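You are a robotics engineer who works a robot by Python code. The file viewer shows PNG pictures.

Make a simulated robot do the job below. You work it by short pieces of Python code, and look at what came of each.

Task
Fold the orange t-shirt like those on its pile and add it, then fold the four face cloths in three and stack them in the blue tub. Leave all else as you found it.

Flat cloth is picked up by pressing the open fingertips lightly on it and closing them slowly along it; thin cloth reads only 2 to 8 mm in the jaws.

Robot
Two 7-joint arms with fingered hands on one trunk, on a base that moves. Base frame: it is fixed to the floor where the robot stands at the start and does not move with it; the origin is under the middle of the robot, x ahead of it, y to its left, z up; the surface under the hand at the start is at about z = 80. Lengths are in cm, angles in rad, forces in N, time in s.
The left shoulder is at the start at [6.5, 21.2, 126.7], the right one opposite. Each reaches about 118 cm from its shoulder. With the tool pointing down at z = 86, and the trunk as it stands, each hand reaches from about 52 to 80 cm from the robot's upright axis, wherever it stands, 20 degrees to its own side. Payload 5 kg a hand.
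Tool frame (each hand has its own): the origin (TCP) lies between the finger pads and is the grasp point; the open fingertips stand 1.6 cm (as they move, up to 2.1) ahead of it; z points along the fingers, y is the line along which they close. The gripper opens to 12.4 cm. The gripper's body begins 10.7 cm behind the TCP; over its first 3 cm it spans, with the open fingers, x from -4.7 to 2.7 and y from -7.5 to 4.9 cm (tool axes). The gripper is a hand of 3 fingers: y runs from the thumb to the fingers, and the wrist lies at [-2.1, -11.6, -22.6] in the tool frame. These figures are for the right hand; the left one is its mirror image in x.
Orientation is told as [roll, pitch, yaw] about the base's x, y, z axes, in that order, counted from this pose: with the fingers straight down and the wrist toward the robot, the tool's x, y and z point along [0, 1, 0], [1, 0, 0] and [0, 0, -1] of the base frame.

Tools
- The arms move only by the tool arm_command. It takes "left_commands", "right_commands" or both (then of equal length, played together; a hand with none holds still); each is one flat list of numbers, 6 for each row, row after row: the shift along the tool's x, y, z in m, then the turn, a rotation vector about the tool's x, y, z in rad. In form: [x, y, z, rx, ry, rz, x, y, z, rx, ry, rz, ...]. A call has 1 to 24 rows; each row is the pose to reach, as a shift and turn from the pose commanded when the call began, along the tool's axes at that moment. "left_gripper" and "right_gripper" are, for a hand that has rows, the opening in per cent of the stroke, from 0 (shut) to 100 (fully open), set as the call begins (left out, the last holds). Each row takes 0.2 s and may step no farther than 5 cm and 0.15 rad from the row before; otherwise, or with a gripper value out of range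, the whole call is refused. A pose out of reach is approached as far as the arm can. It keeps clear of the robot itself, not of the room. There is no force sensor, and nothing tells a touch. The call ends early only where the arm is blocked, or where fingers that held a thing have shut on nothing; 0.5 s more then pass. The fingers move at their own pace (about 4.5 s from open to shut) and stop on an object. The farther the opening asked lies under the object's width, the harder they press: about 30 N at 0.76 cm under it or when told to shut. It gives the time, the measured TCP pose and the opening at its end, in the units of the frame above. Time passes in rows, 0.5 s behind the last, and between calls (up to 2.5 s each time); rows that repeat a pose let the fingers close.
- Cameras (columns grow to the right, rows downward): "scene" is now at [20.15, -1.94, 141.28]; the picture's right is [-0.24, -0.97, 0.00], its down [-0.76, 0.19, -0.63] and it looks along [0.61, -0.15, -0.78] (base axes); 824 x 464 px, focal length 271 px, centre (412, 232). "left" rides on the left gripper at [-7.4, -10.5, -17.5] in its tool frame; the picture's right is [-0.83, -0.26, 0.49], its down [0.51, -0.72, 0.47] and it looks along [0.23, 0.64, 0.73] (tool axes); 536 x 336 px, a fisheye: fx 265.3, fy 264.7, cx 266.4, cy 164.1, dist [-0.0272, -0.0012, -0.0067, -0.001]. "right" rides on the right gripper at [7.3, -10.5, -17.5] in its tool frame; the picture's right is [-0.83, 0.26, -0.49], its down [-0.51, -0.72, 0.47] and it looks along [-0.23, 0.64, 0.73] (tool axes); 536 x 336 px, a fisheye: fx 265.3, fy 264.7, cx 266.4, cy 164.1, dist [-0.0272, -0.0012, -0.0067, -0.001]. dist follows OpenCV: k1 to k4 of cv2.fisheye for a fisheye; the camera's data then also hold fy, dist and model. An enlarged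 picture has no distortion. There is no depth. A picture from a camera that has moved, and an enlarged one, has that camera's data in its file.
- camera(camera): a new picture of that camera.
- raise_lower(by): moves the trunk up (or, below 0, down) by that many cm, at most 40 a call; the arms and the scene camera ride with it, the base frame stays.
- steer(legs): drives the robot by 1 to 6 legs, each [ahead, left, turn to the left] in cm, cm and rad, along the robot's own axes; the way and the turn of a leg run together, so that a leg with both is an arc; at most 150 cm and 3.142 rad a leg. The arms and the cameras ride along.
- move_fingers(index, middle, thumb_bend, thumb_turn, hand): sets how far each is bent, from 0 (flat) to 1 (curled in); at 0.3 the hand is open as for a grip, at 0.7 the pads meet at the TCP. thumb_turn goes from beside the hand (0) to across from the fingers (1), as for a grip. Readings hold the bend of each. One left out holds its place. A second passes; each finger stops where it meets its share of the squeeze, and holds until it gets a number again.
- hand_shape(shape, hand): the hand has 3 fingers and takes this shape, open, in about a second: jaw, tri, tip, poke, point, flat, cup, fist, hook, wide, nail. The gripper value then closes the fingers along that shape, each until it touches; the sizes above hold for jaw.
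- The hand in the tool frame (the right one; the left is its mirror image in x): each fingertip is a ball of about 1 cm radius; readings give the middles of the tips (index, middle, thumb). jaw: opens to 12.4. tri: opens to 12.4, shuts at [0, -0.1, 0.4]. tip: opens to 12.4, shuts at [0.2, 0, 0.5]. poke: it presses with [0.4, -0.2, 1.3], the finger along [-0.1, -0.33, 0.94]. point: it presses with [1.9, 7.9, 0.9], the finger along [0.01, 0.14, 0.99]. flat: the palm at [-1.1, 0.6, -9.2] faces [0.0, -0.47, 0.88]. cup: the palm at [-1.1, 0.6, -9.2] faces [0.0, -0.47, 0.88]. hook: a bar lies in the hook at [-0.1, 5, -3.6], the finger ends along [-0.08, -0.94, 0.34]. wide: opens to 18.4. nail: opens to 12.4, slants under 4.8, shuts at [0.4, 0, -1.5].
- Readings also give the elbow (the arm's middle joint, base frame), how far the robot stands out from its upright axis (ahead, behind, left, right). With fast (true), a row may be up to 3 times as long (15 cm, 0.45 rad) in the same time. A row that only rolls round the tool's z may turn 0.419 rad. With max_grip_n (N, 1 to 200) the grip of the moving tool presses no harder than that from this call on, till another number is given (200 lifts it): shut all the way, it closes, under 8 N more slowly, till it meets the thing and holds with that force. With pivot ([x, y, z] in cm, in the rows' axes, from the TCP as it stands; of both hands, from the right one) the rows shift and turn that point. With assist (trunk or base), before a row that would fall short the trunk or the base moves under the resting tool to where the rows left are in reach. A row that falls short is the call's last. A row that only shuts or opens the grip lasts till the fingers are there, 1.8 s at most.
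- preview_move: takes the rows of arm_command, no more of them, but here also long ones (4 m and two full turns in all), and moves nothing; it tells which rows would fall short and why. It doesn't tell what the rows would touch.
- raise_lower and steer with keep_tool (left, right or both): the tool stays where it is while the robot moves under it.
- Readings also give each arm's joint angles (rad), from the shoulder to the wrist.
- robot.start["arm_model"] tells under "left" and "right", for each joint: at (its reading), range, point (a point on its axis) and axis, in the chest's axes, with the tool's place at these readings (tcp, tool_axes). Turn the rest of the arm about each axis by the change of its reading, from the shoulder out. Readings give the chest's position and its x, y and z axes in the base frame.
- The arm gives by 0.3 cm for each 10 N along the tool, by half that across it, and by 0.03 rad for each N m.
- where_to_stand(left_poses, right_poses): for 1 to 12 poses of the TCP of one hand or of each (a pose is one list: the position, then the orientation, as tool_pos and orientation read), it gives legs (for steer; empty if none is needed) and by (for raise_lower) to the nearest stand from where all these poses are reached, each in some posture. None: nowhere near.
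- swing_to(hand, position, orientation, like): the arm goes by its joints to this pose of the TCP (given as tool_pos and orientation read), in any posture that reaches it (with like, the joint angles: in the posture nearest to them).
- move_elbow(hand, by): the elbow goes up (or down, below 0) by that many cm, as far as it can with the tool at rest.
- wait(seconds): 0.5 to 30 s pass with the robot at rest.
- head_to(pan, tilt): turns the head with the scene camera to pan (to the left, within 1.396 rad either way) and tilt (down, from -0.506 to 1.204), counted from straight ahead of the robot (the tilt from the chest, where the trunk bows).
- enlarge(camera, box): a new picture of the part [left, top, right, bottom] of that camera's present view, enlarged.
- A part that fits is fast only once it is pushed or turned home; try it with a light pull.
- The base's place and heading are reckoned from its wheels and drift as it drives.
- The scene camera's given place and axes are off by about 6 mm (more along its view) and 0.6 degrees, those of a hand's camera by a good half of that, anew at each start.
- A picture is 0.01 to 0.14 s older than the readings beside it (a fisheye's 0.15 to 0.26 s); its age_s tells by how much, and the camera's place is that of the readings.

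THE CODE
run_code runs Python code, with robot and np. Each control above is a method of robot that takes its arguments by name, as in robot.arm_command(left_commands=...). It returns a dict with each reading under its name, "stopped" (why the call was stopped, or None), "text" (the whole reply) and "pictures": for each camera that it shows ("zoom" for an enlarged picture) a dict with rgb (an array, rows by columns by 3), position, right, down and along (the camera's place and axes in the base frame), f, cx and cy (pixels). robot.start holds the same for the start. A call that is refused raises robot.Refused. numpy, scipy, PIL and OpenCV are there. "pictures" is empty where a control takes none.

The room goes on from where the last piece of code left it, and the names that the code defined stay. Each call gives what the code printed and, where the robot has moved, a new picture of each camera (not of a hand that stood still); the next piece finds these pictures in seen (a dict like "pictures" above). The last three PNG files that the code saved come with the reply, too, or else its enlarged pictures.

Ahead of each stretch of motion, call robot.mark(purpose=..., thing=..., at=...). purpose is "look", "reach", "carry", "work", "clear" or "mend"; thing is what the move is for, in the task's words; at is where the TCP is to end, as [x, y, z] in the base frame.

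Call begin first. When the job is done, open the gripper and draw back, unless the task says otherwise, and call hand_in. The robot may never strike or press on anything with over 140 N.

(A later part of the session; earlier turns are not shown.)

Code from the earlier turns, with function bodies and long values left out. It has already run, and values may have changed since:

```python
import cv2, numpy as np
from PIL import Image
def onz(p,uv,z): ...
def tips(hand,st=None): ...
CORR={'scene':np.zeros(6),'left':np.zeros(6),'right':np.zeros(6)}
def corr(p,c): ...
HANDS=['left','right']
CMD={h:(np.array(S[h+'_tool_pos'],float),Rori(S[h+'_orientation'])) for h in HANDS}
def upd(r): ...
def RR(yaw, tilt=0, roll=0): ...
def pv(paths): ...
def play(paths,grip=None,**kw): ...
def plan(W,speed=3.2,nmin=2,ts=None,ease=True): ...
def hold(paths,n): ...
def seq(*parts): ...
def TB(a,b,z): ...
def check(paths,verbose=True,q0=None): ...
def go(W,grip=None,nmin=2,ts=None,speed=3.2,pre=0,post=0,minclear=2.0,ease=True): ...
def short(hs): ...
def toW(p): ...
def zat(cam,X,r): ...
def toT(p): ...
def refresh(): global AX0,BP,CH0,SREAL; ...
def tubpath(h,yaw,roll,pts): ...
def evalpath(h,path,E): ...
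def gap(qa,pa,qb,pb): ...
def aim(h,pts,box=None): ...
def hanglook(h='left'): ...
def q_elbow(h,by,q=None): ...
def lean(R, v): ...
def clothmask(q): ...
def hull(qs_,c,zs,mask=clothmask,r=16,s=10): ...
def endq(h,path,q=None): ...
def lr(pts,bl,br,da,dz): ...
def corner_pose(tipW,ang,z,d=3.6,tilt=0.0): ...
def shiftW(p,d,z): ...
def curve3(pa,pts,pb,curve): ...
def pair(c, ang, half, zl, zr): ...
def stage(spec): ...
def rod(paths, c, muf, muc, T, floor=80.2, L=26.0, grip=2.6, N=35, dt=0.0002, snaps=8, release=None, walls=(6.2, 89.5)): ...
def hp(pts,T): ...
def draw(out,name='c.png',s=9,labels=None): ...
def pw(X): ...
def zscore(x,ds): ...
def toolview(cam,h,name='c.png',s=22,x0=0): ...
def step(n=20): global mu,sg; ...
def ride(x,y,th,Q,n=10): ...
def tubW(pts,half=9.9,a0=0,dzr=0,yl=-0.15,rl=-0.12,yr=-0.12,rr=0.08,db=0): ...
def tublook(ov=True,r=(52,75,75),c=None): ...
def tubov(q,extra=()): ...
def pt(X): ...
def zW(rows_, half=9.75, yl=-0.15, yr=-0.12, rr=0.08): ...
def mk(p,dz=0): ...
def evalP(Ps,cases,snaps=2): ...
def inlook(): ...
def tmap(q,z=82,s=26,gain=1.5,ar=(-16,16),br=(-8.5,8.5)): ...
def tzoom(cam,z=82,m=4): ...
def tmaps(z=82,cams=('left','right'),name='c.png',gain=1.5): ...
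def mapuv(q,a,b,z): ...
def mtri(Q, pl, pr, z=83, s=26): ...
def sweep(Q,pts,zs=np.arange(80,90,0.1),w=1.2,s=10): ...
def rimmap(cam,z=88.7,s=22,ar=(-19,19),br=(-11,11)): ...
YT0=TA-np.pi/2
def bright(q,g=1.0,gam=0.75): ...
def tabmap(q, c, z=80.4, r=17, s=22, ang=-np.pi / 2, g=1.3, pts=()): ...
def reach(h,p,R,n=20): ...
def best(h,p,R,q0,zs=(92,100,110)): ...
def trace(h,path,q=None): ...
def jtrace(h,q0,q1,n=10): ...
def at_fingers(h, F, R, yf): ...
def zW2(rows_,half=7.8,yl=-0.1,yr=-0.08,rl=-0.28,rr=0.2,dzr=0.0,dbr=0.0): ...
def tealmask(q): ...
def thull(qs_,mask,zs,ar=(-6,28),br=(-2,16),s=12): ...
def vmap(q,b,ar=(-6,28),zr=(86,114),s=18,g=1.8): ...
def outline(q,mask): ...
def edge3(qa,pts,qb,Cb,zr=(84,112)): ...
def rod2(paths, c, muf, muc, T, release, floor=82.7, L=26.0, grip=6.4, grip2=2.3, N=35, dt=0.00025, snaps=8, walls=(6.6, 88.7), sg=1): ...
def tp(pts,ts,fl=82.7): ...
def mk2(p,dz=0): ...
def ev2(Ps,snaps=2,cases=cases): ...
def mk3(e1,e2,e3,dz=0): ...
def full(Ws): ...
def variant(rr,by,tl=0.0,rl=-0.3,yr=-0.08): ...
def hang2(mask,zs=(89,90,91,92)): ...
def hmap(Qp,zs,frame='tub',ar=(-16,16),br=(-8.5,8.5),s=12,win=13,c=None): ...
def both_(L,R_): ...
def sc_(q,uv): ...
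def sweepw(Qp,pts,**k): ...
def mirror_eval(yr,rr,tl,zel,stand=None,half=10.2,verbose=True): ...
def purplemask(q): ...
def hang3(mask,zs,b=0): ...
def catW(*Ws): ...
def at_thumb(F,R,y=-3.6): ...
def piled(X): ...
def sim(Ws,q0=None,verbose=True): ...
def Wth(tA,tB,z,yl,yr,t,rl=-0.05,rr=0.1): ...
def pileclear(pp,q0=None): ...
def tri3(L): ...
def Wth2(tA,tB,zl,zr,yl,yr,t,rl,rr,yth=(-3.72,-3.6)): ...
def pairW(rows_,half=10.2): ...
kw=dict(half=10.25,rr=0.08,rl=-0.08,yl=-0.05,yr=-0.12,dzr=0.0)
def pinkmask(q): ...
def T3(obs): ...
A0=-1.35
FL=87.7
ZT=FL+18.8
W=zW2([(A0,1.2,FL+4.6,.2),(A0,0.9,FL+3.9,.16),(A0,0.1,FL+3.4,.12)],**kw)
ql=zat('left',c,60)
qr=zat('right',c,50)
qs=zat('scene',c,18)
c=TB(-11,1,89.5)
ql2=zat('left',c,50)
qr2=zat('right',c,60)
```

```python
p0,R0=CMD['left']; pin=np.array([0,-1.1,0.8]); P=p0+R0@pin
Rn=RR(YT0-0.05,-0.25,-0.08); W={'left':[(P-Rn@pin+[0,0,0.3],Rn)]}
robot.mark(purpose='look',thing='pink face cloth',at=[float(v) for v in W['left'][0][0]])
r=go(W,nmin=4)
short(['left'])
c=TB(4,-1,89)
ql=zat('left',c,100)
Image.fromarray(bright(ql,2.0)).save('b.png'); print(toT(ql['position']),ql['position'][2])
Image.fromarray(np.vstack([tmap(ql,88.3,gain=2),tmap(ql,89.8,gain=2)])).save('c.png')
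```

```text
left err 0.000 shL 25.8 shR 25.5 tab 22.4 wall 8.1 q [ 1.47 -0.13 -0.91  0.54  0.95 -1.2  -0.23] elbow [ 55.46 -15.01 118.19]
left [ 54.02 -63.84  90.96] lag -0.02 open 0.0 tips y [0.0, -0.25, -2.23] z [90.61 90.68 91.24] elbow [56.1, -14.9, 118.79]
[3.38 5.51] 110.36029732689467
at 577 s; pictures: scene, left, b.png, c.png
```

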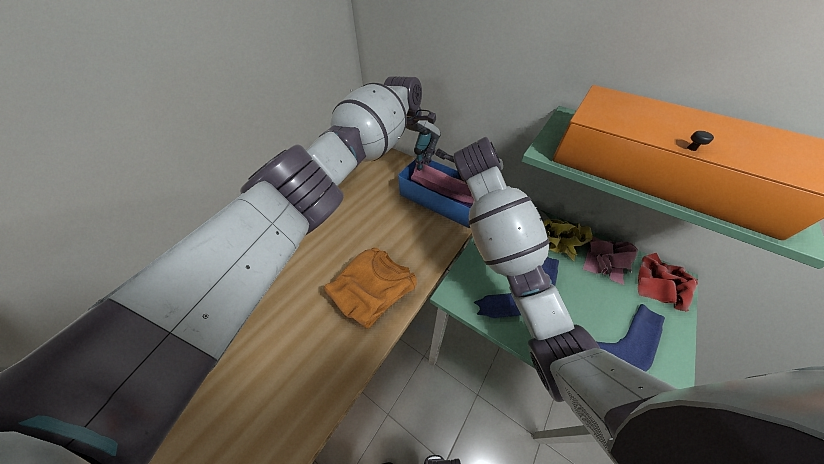

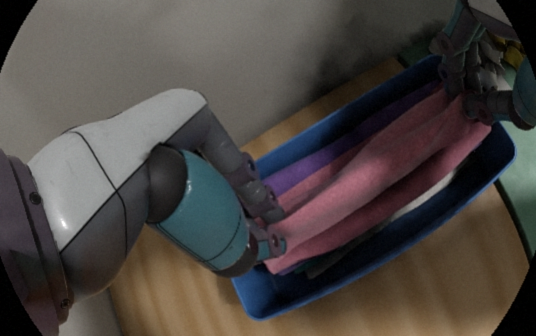

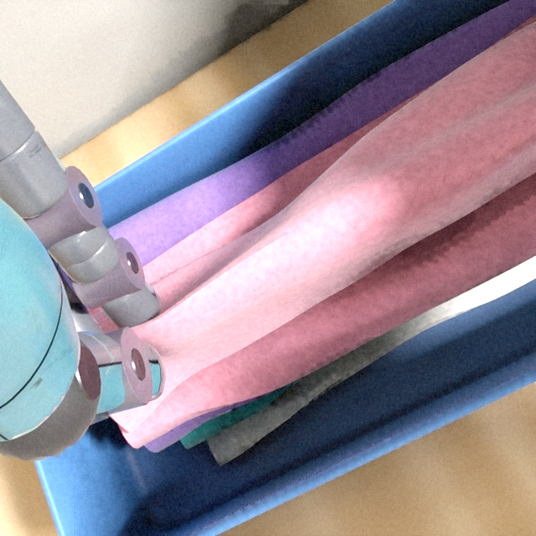

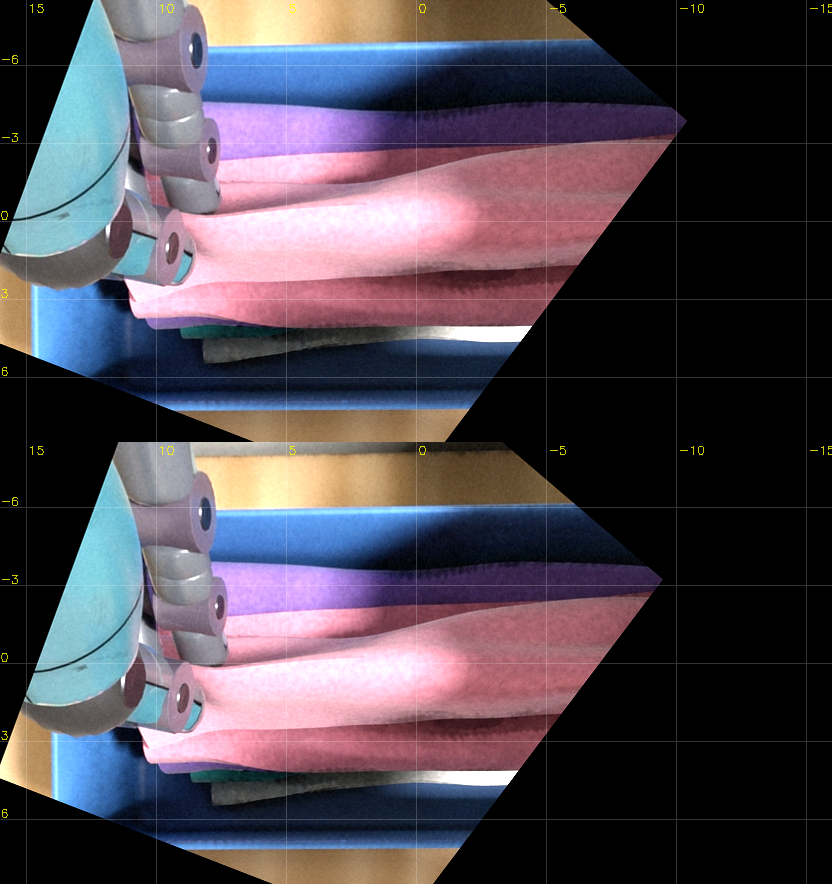

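```python
q1=zat('left',TB(6,-2,89),35); q2=zat('left',TB(-6,-2,89),40)
Image.fromarray(np.hstack([bright(q1,1.7,1.0),bright(q2,2.6,1.0)])).save('b.png')
q3=zat('left',TB(10,1,89),45); q4=zat('left',TB(-11,0,89),45)
Image.fromarray(np.hstack([bright(q3,1.7,1.0),bright(q4,2.6,1.0)])).save('c.png')
```

```text
at 577 s; pictures: b.png, c.png
```

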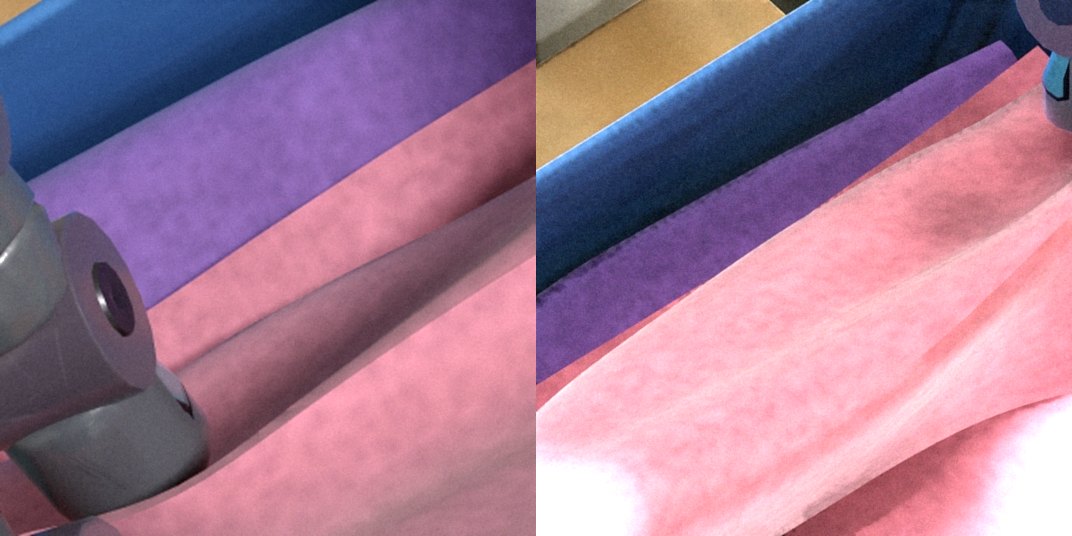

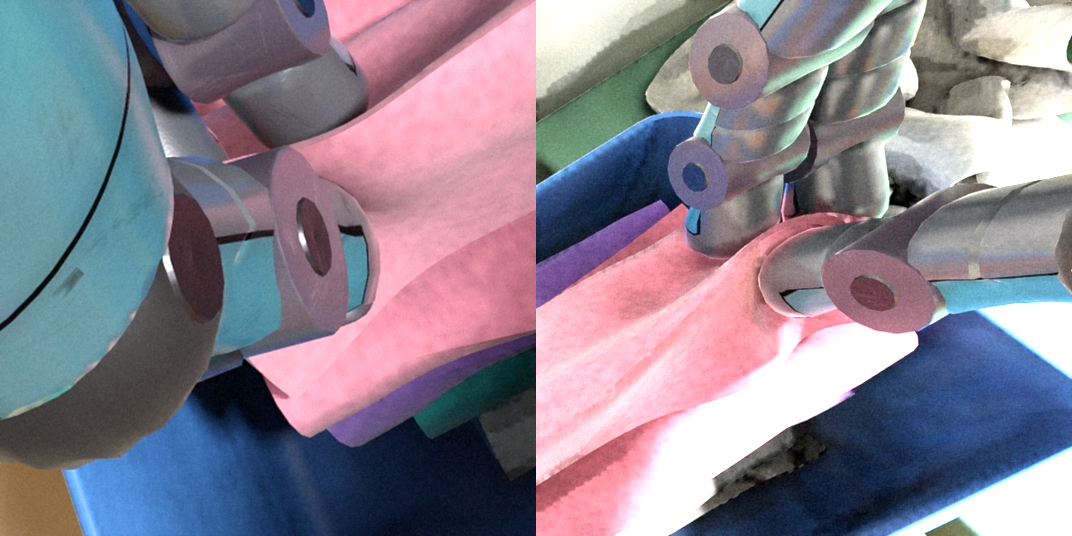

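```python
Wa_=zW2([(A0,0.1,FL+3.4,.12)],**kw); Wb_=zW2([(A0,0.1,FL+5.4,.14),(A0,0.8,FL+10.3,.3)],**kw)
pa,pb=full([(Wa_,dict(nmin=4)),(Wb_,dict(nmin=6))])
pp=seq(hold(pa,1),pb); w=check(pp); t=pv(pp); print(t); assert w>2 and 'every row' in t
robot.mark(purpose='clear',thing='pink face cloth',at=[float(v) for v in TB(A0,0.8,FL+10.3)])
r=play(pp,grip={'left':24,'right':24})
short(HANDS)
c=TB(A0,1,89)
ql=zat('left',c,100); qr=zat('right',c,100); qs=zat('scene',c,45)
Image.fromarray(np.hstack([bright(ql,1.8),bright(qr,1.8)])).save('b.png'); Image.fromarray(bright(qs,1.4)).save('a.png')
Q=tmaps(89.5)
```

```text
left err 0.001 shL 20.1 shR 26.9 tab 21.9 wall 8.7 q [ 1.26  0.2  -0.91  1.23  0.95 -0.84 -0.05] elbow [ 66.83  -2.99 108.88]
right err 0.001 shL 71.3 shR 3.7 tab 3.5 wall 12.0 q [ 0.69  0.3  -0.29  1.93 -0.4  -1.69  0.97] elbow [  3.8  -20.23  92.67]
arm gap 1.6
every row is in reach
left [ 54.21 -62.89  98.06] lag 0.06 open 3.1 tips y [2.54, 2.41, -2.55] z [98.38 98.2  97.01] elbow [67.9, -3.0, 110.1]
right [ 34.02 -59.24  98.17] lag 0.07 open 2.87 tips y [2.47, 2.43, -2.58] z [98.51 98.31 96.99] elbow [3.81, -20.3, 92.7]
at 579 s; pictures: scene, right, left, b.png, a.png, c.png
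```

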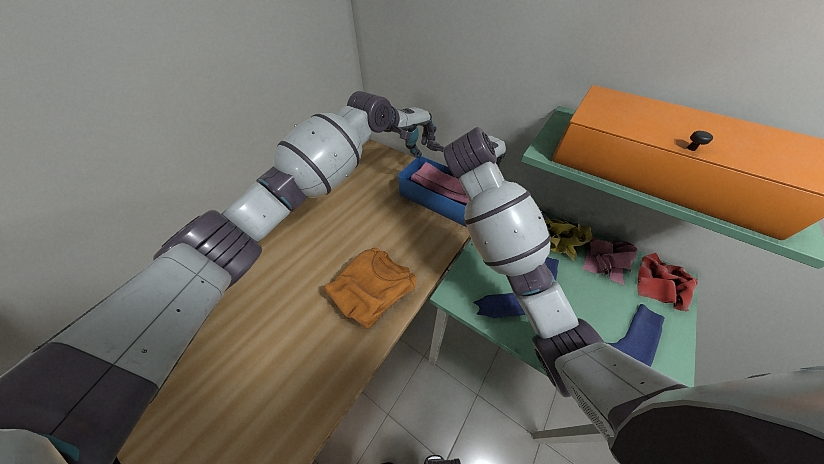

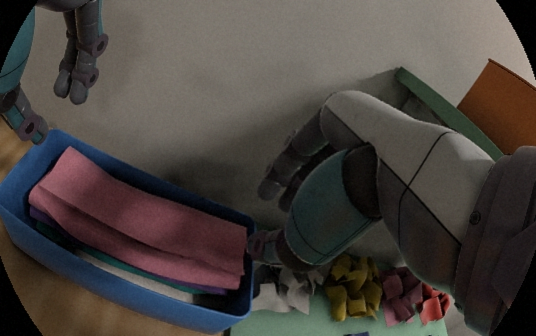

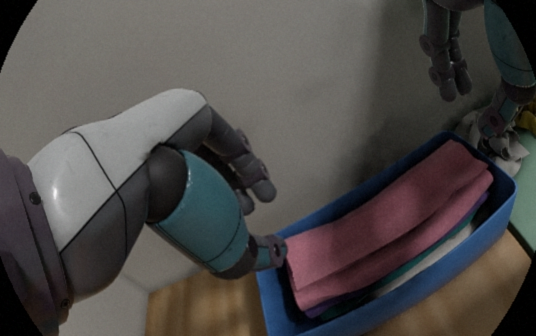

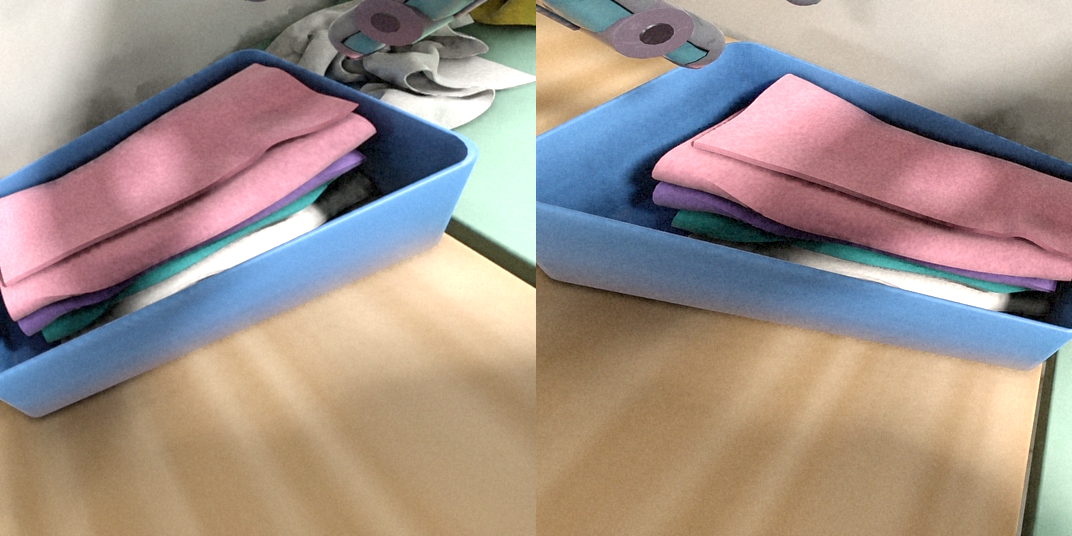

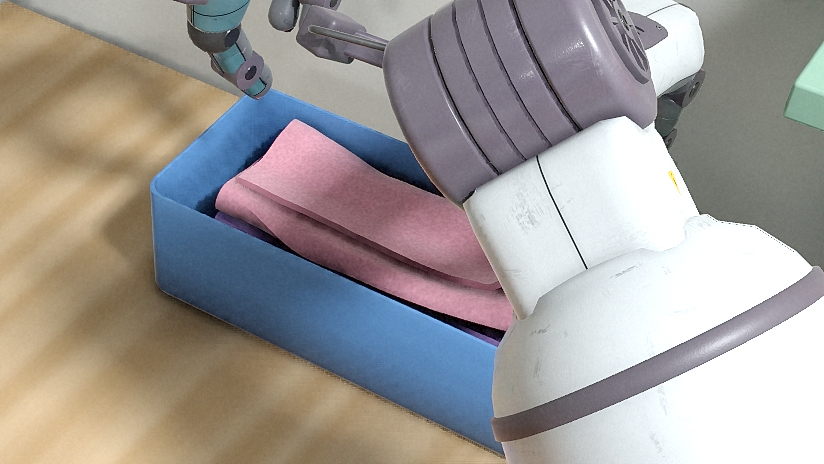

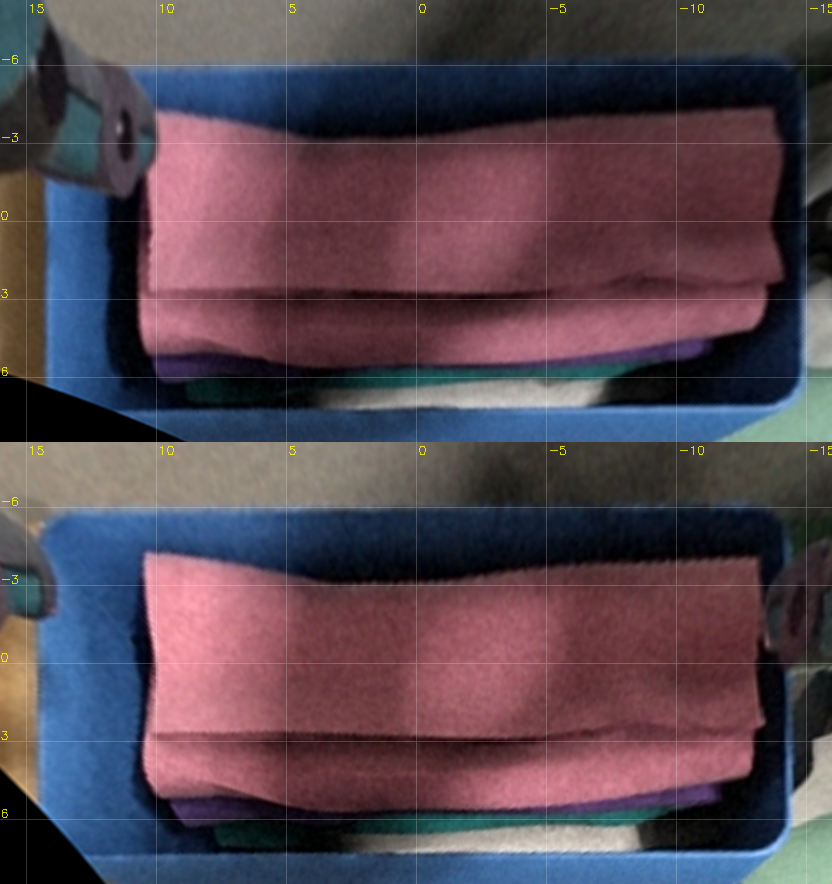

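```python
c=TB(9,2,87.5)
ql=zat('left',c,62); qr=zat('right',c,50); qs=zat('scene',c,18)
Image.fromarray(np.hstack([bright(ql,2.0),bright(qr,2.0)])).save('b.png'); Image.fromarray(bright(qs,1.5)).save('a.png')
c=TB(-11,1,88)
ql2=zat('left',c,50); qr2=zat('right',c,62)
Image.fromarray(np.hstack([bright(ql2,2.2),bright(qr2,2.2)])).save('c.png')
```

```text
at 579 s; pictures: b.png, a.png, c.png
```

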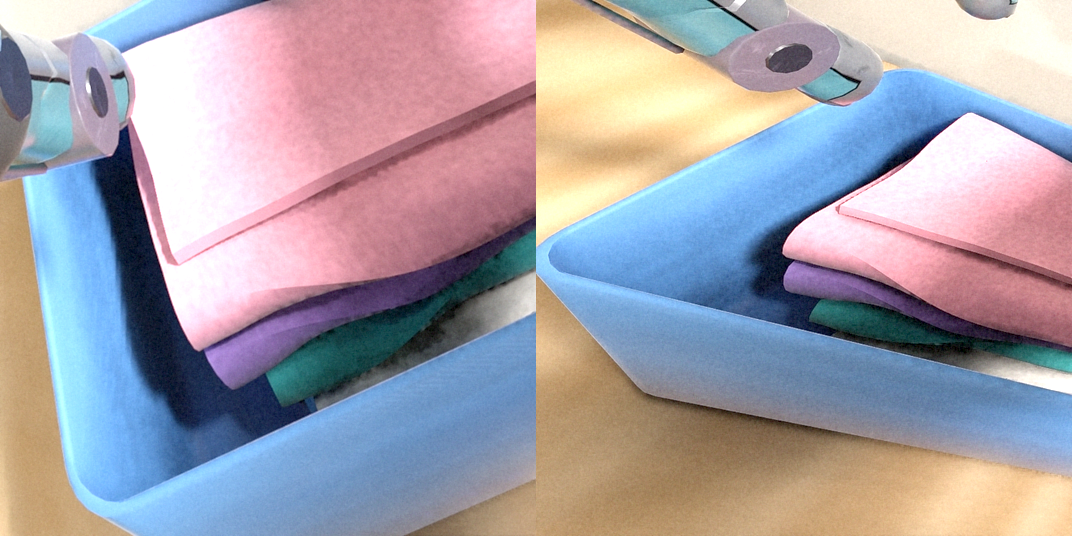

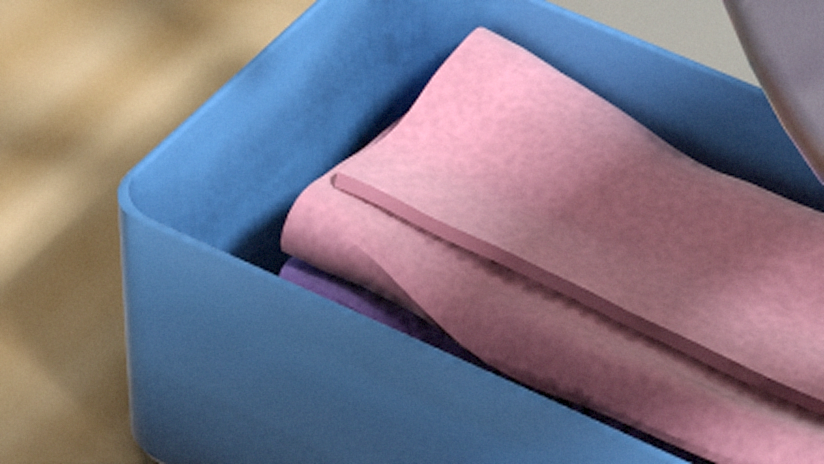

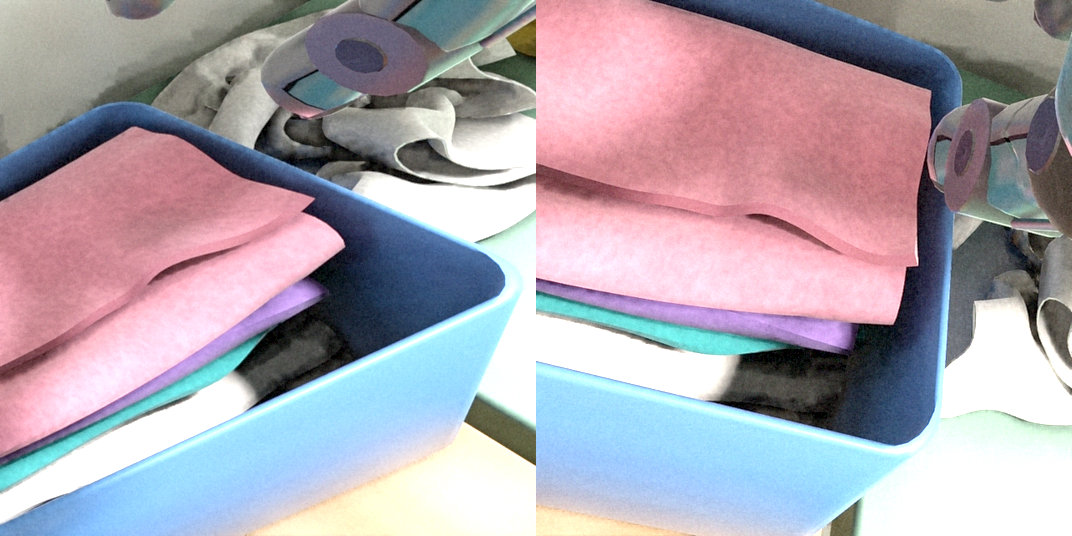

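```python
print('pink top near L',T3([(ql,(174,254)),(qr,(840-536,205)),(qs,(337,175))]))
print('pink far L',T3([(qr,(970-536,113)),(qs,(480,27))]))
print('pink fold L',T3([(ql,(198,349)),(qr,(784-536,254)),(qs,(282,250))]))
print('purple fold L',T3([(ql,(232,389)),(qr,(784-536,289))]))
print('teal fold L',T3([(ql,(282,405)),(qr,(810-536,320))]))
print('rim near L',T3([(ql,(92,506)),(qr,(545-536,260)),(qs,(125,195))]))
print('pink top near R',T3([(ql2,(315,198)),(qr2,(918-536,259))]))
print('pink far R',T3([(ql2,(134,127)),(qr2,(930-536,91))]))
print('pink fold R',T3([(ql2,(344,247)),(qr2,(895-536,324))]))
print('purple fold R',T3([(ql2,(328,294)),(qr2,(851-536,354))]))
print('rim near R',T3([(ql2,(513,280)),(qr2,(922-536,442))]))
print('notch',T3([(ql2,(152,281)),(qr2,(752-536,213))]))
```

```text
pink top near L (array([10.7,  2.4, 88.8]), [0.31, 0.12, 0.39])
pink far L (array([11.3, -5.1, 88.5]), [0.19, 0.19])
pink fold L (array([11.3,  4. , 87. ]), [0.37, 0.12, 0.39])
purple fold L (array([10.5,  5. , 86.6]), [0.03, 0.03])
teal fold L (array([ 9.7,  5.2, 85.1]), [0.04, 0.04])
rim near L (array([14.2,  7.1, 89.3]), [0.35, 0.12, 0.46])
pink top near R (array([-12.5,   3.4,  91.5]), [0.02, 0.02])
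pink far R (array([-12.7,  -3.2,  90.6]), [0.09, 0.09])
pink fold R (array([-12.8,   4.2,  89.5]), [0.08, 0.08])
purple fold R (array([-12.3,   4.4,  87.7]), [0.08, 0.08])
rim near R (array([-13.5,   7.3,  90.5]), [0.06, 0.06])
notch (array([-8.1,  2.4, 89.6]), [0.03, 0.03])
at 579 s; pictures: none, as the robot has not moved
```

```python
Wb={'left':[([60,-50,102],RR(-1.65,0.4,-0.05)),([70,-27,102],RR(-1.3,0.4,0))],
    'right':[([34,-48,101],RR(-1.6,0.4,0.05)),([29,-34,101],RR(-1.15,0.35,0))]}
sim([(Wb,dict(speed=3.4))]); pp=plan(Wb,speed=3.4); print(pv(pp)); trace('right',pp['right'][::2])
```

```text
left err 0.000 shL -0.1 shR 27.6 tab 18.6 wall 15.7 q [ 0.75  0.93 -0.64  2.22  0.42 -1.01  0.74] elbow [ 79.19  33.54 107.73]
right err 0.224 shL 64.4 shR -1.0 tab 2.5 wall 15.5 q [ 2.06  0.92 -2.33  2.44  0.24 -1.41  2.02] elbow [-10.9  -40.8  137.73]
arm gap 2.2
right pile arm 19.6 hand 15.9
--
right hand would fall short: row 10, 11, 12 (row 10: joint 4 at its end (1 is at the shoulder); short by 1.5 cm and 0.035 rad; the last pose is in reach with the trunk moved by -50.0 cm; with assist the robot looks for a place from which the rows are in reach)
[ 34. -58.  99.] e 0.00 [ 0.67  0.31 -0.3   1.96 -0.4  -1.69  0.96] [  3. -20.  92.] shR 7.2 tab 4.0
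[ 34. -55. 100.] e 0.00 [ 0.63  0.33 -0.32  2.06 -0.39 -1.7   0.92] [  2. -19.  92.] shR 9.5 tab 3.4
[ 34. -50. 101.] e 0.00 [ 0.56  0.36 -0.36  2.21 -0.39 -1.7   0.88] [ -1. -17.  91.] shR 13.9 tab 2.7
[ 33. -43. 101.] e 0.00 [ 0.47  0.42 -0.38  2.36 -0.31 -1.67  0.82] [ -6. -15.  91.] shR 18.1 tab 2.5
[ 31. -38. 101.] e 0.18 [ 0.8   0.84 -0.86  2.36  0.01 -1.69  1.26] [-15. -29. 105.] shR 6.9 tab 16.9
[ 30. -35. 101.] e 0.28 [ 1.73  0.99 -1.92  2.36  0.28 -1.49  1.79] [-13. -40. 129.] shR -2.2 tab 28.8
at 579 s; pictures: scene
```

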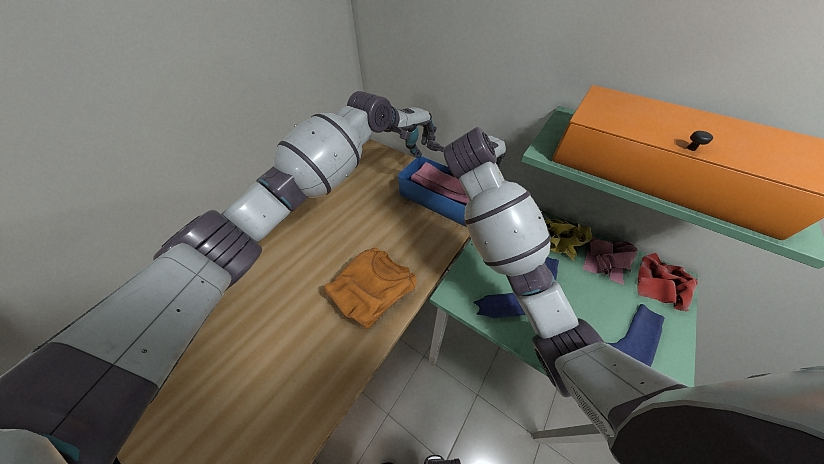

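```python
Wb={'left':[([58,-56,102],RR(-1.68,0.38,-0.05)),([66,-45,104],RR(-1.5,0.4,0))],
    'right':[([35,-54,101],RR(-1.72,0.38,0.05)),([37,-45,103],RR(-1.5,0.35,0))]}
sim([(Wb,dict(speed=3.0))])
robot.mark(purpose='clear',thing='face cloths in the blue tub',at=[66.,-45.,104.])
r=go(Wb,grip={'left':100,'right':100},speed=2.0,minclear=2.4)
short(HANDS)
qs=zat('scene',TB(0,0,86),45); Image.fromarray(bright(qs,1.4)).save('a.png')
qp=zat('scene',[50,-21,85],55); Image.fromarray(bright(qp,1.2)).save('b.png')
Image.fromarray(robot.start['pictures']['scene']['rgb']).save('c.png')
```

```text
left err 0.001 shL 1.0 shR 27.5 tab 20.0 wall 15.4 q [ 1.07  0.62 -0.82  1.85  0.59 -0.95  0.46] elbow [ 77.3   15.47 106.98]
right err 0.001 shL 61.9 shR 5.2 tab 2.9 wall 15.3 q [ 0.61  0.33 -0.43  2.27 -0.36 -1.79  0.78] elbow [  1.04 -17.83  91.41]
arm gap 1.8
right pile arm 19.5 hand 18.7
--
left err 0.001 shL 1.2 shR 27.5 tab 19.8 wall 14.9 q [ 1.07  0.62 -0.81  1.85  0.59 -0.95  0.46] elbow [ 77.2   15.46 106.85]
right err 0.001 shL 61.9 shR 5.0 tab 2.9 wall 14.9 q [ 0.61  0.33 -0.43  2.27 -0.36 -1.79  0.78] elbow [  1.04 -17.85  91.42]
arm gap 1.7
every row is in reach 1.197612515929178
Traceback (most recent call last):
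  File "code336", line 5, in <module>
    r=go(Wb,grip={'left':100,'right':100},speed=2.0,minclear=2.4)
  File "code83", line 27, in go
    if 'every row' not in t or w<minclear: print(t,w); raise RuntimeError('not run')
                                                       ^^^^^^^^^^^^^^^^^^^^^^^^^^^^^
RuntimeError: not run
at 579 s; pictures: scene
```

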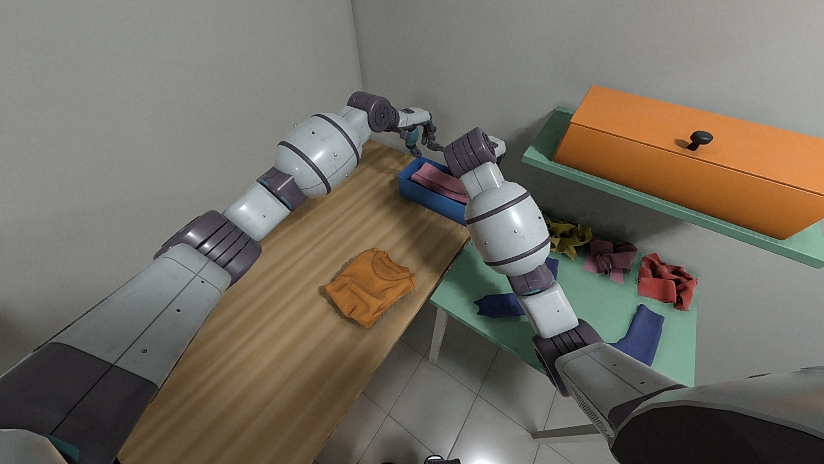

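```python
for L in ([58,-50,105],[60,-52,105],[57,-52,106]):
    Wb={'left':[([55.5,-58,102],RR(-1.7,0.38,-0.05)),(L,RR(-1.55,0.45,0))],
        'right':[([34,-55,101],RR(-1.75,0.38,0.05)),([35,-47,103.5],RR(-1.55,0.38,0))]}
    sim([(Wb,dict(speed=2.0))])
```

```text
left err 0.001 shL 7.8 shR 27.1 tab 18.3 wall 14.8 q [ 1.1   0.47 -0.86  1.82  0.49 -0.96  0.49] elbow [ 73.58   9.6  105.29]
right err 0.001 shL 63.6 shR 4.4 tab 3.2 wall 15.2 q [ 0.6   0.36 -0.41  2.26 -0.37 -1.78  0.8 ] elbow [ -0.12 -18.26  91.73]
arm gap 1.6
right pile arm 19.6 hand 20.8
--
left err 0.000 shL 8.2 shR 27.0 tab 19.1 wall 14.8 q [ 1.13  0.46 -0.86  1.74  0.53 -0.92  0.45] elbow [ 73.68   8.52 106.12]
right err 0.001 shL 63.6 shR 4.4 tab 3.2 wall 15.2 q [ 0.6   0.36 -0.41  2.26 -0.37 -1.78  0.8 ] elbow [ -0.12 -18.26  91.73]
arm gap 1.5
right pile arm 19.6 hand 20.8
--
left err 0.000 shL 9.7 shR 26.9 tab 18.9 wall 14.9 q [ 1.13  0.43 -0.87  1.78  0.48 -0.97  0.49] elbow [ 72.81   7.35 105.87]
right err 0.001 shL 63.6 shR 4.3 tab 3.2 wall 15.3 q [ 0.6   0.36 -0.4   2.26 -0.37 -1.78  0.8 ] elbow [ -0.12 -18.26  91.73]
arm gap 1.6
right pile arm 19.6 hand 20.8
--
at 579 s; pictures: none, as the robot has not moved
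```

```python
Wb={'left':[([55.5,-58,102],RR(-1.7,0.38,-0.05)),([59,-51,105],RR(-1.55,0.45,0))],
    'right':[([34.5,-55,101],RR(-1.75,0.38,0.05)),([35.5,-47,103.5],RR(-1.55,0.38,0))]}
robot.mark(purpose='clear',thing='face cloths in the blue tub',at=[59.,-51.,105.])
r=go(Wb,grip={'left':100,'right':100},speed=1.6,minclear=2.4)
short(HANDS)
qs=zat('scene',TB(0,0,86),45)
qp=zat('scene',[50,-21,85],55); Image.fromarray(np.vstack([bright(qs,1.4),bright(qp,1.2)])).save('a.png')
c=TB(A0,1,88); ql=zat('left',c,90); qr=zat('right',c,90)
Image.fromarray(np.hstack([bright(ql,1.8),bright(qr,1.8)])).save('b.png')
Image.fromarray(robot.start['pictures']['scene']['rgb']).save('c.png')
```

```text
left err 0.001 shL 8.1 shR 27.0 tab 18.6 wall 14.6 q [ 1.11  0.47 -0.85  1.78  0.51 -0.94  0.47] elbow [ 73.57   9.06 105.62]
right err 0.001 shL 63.2 shR 5.0 tab 3.2 wall 15.0 q [ 0.61  0.35 -0.41  2.26 -0.38 -1.78  0.8 ] elbow [  0.34 -18.36  91.75]
arm gap 1.4
left [ 58.92 -50.94 105.09] lag 0.09 open 12.41 tips y [7.17, 7.09, -7.21] z [107.86 107.75 101.75] elbow [73.42, 9.11, 105.41]
right [ 35.43 -46.97 103.57] lag 0.07 open 12.09 tips y [6.99, 7.21, -7.38] z [105.8  105.78 100.63] elbow [0.21, -18.39, 91.7]
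at 582 s; pictures: scene, right, left, a.png, b.png, c.png
```

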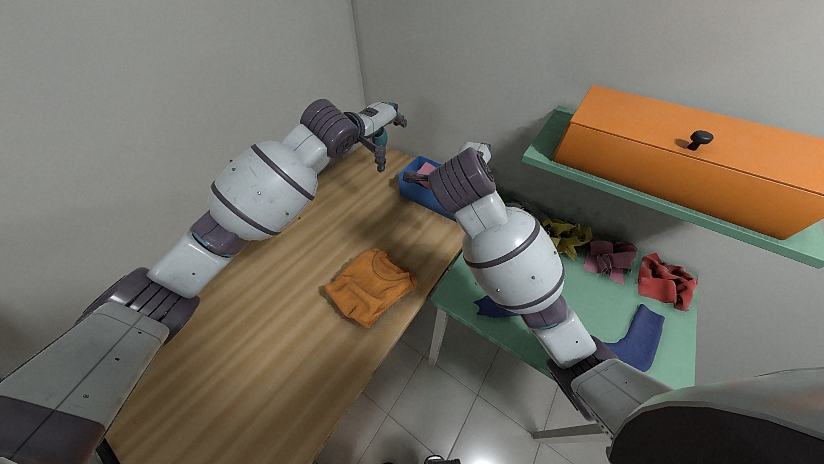

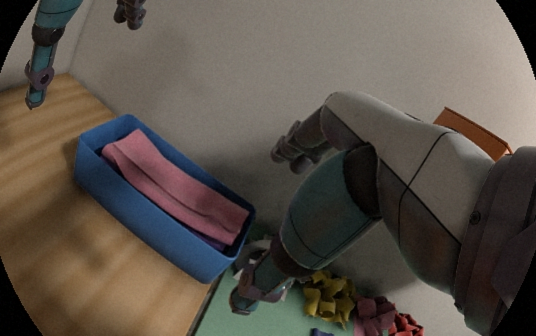

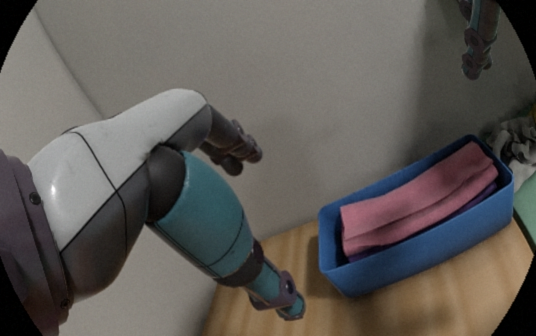

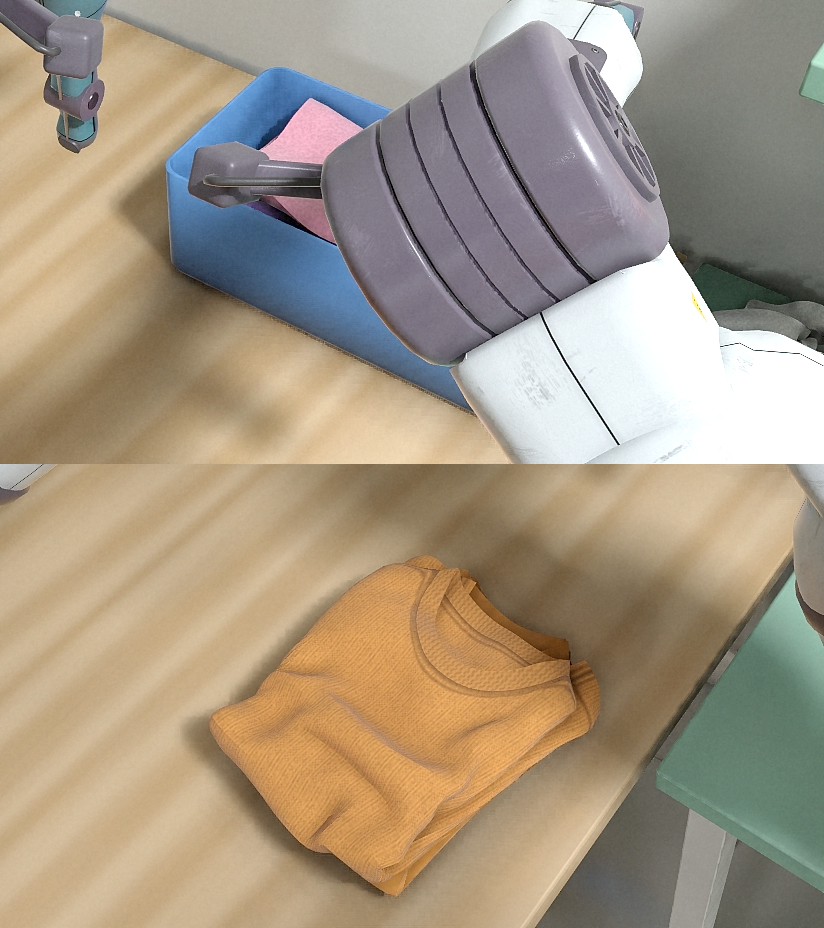

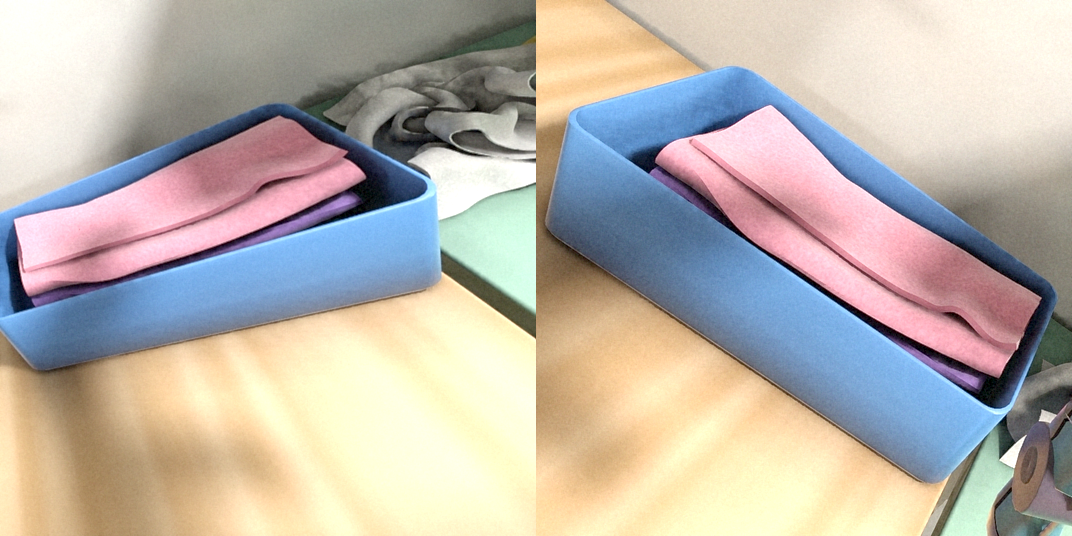

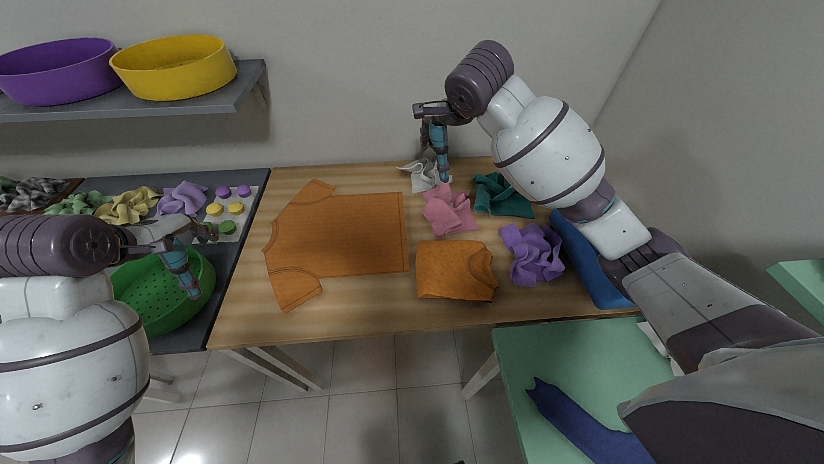

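```python
p0=corr(robot.start['pictures']['scene'],CORR['scene']); p1=corr(seen['scene'],CORR['scene'])
a=tabmap(p0,[48,-42],z=84,r=34,s=9); b=tabmap(p1,[48,-42],z=84,r=34,s=9)
print('start tub rim near-left/near-right',onz(p0,(551,212),88.7).round(1),onz(p0,(612,301),88.7).round(1),' now',TB(14.5,7,88.7).round(1),TB(-14.5,7,88.7).round(1))
print('start tub foot near-right',onz(p0,(599,308),80).round(1),' now',onz(qr,(933-536,482),80).round(1))
Image.fromarray(np.hstack([a,b])).save('a.png')
robot.mark(purpose='look',thing='all else',at=[59.,-51.,105.])
r=robot.head_to(pan=1.3,tilt=0.7); upd(r)
```

```text
start tub rim near-left/near-right [ 57.6 -50.7  88.7] [ 32.  -49.2  88.7]  now [ 60.7 -57.7  88.7] [ 32.1 -53.1  88.7]
start tub foot near-right [ 33.3 -52.6  80. ]  now [ 32.4 -53.5  80. ]
at 584 s; pictures: scene, a.png
```

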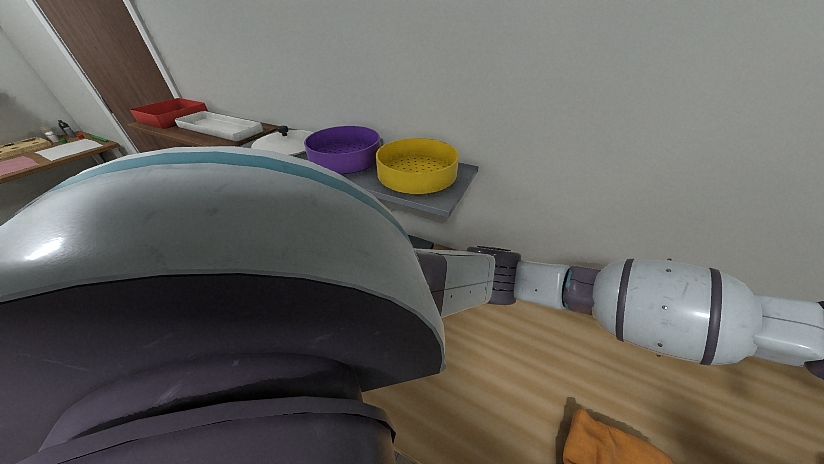

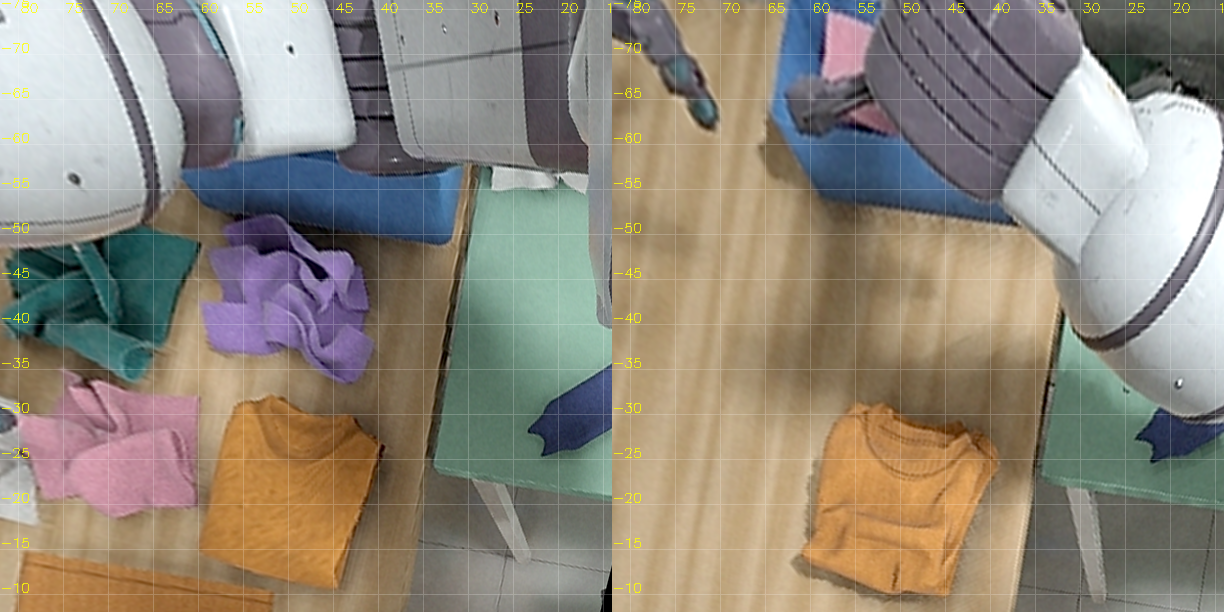

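Request:
hand_in()

```text
Handed in.
```

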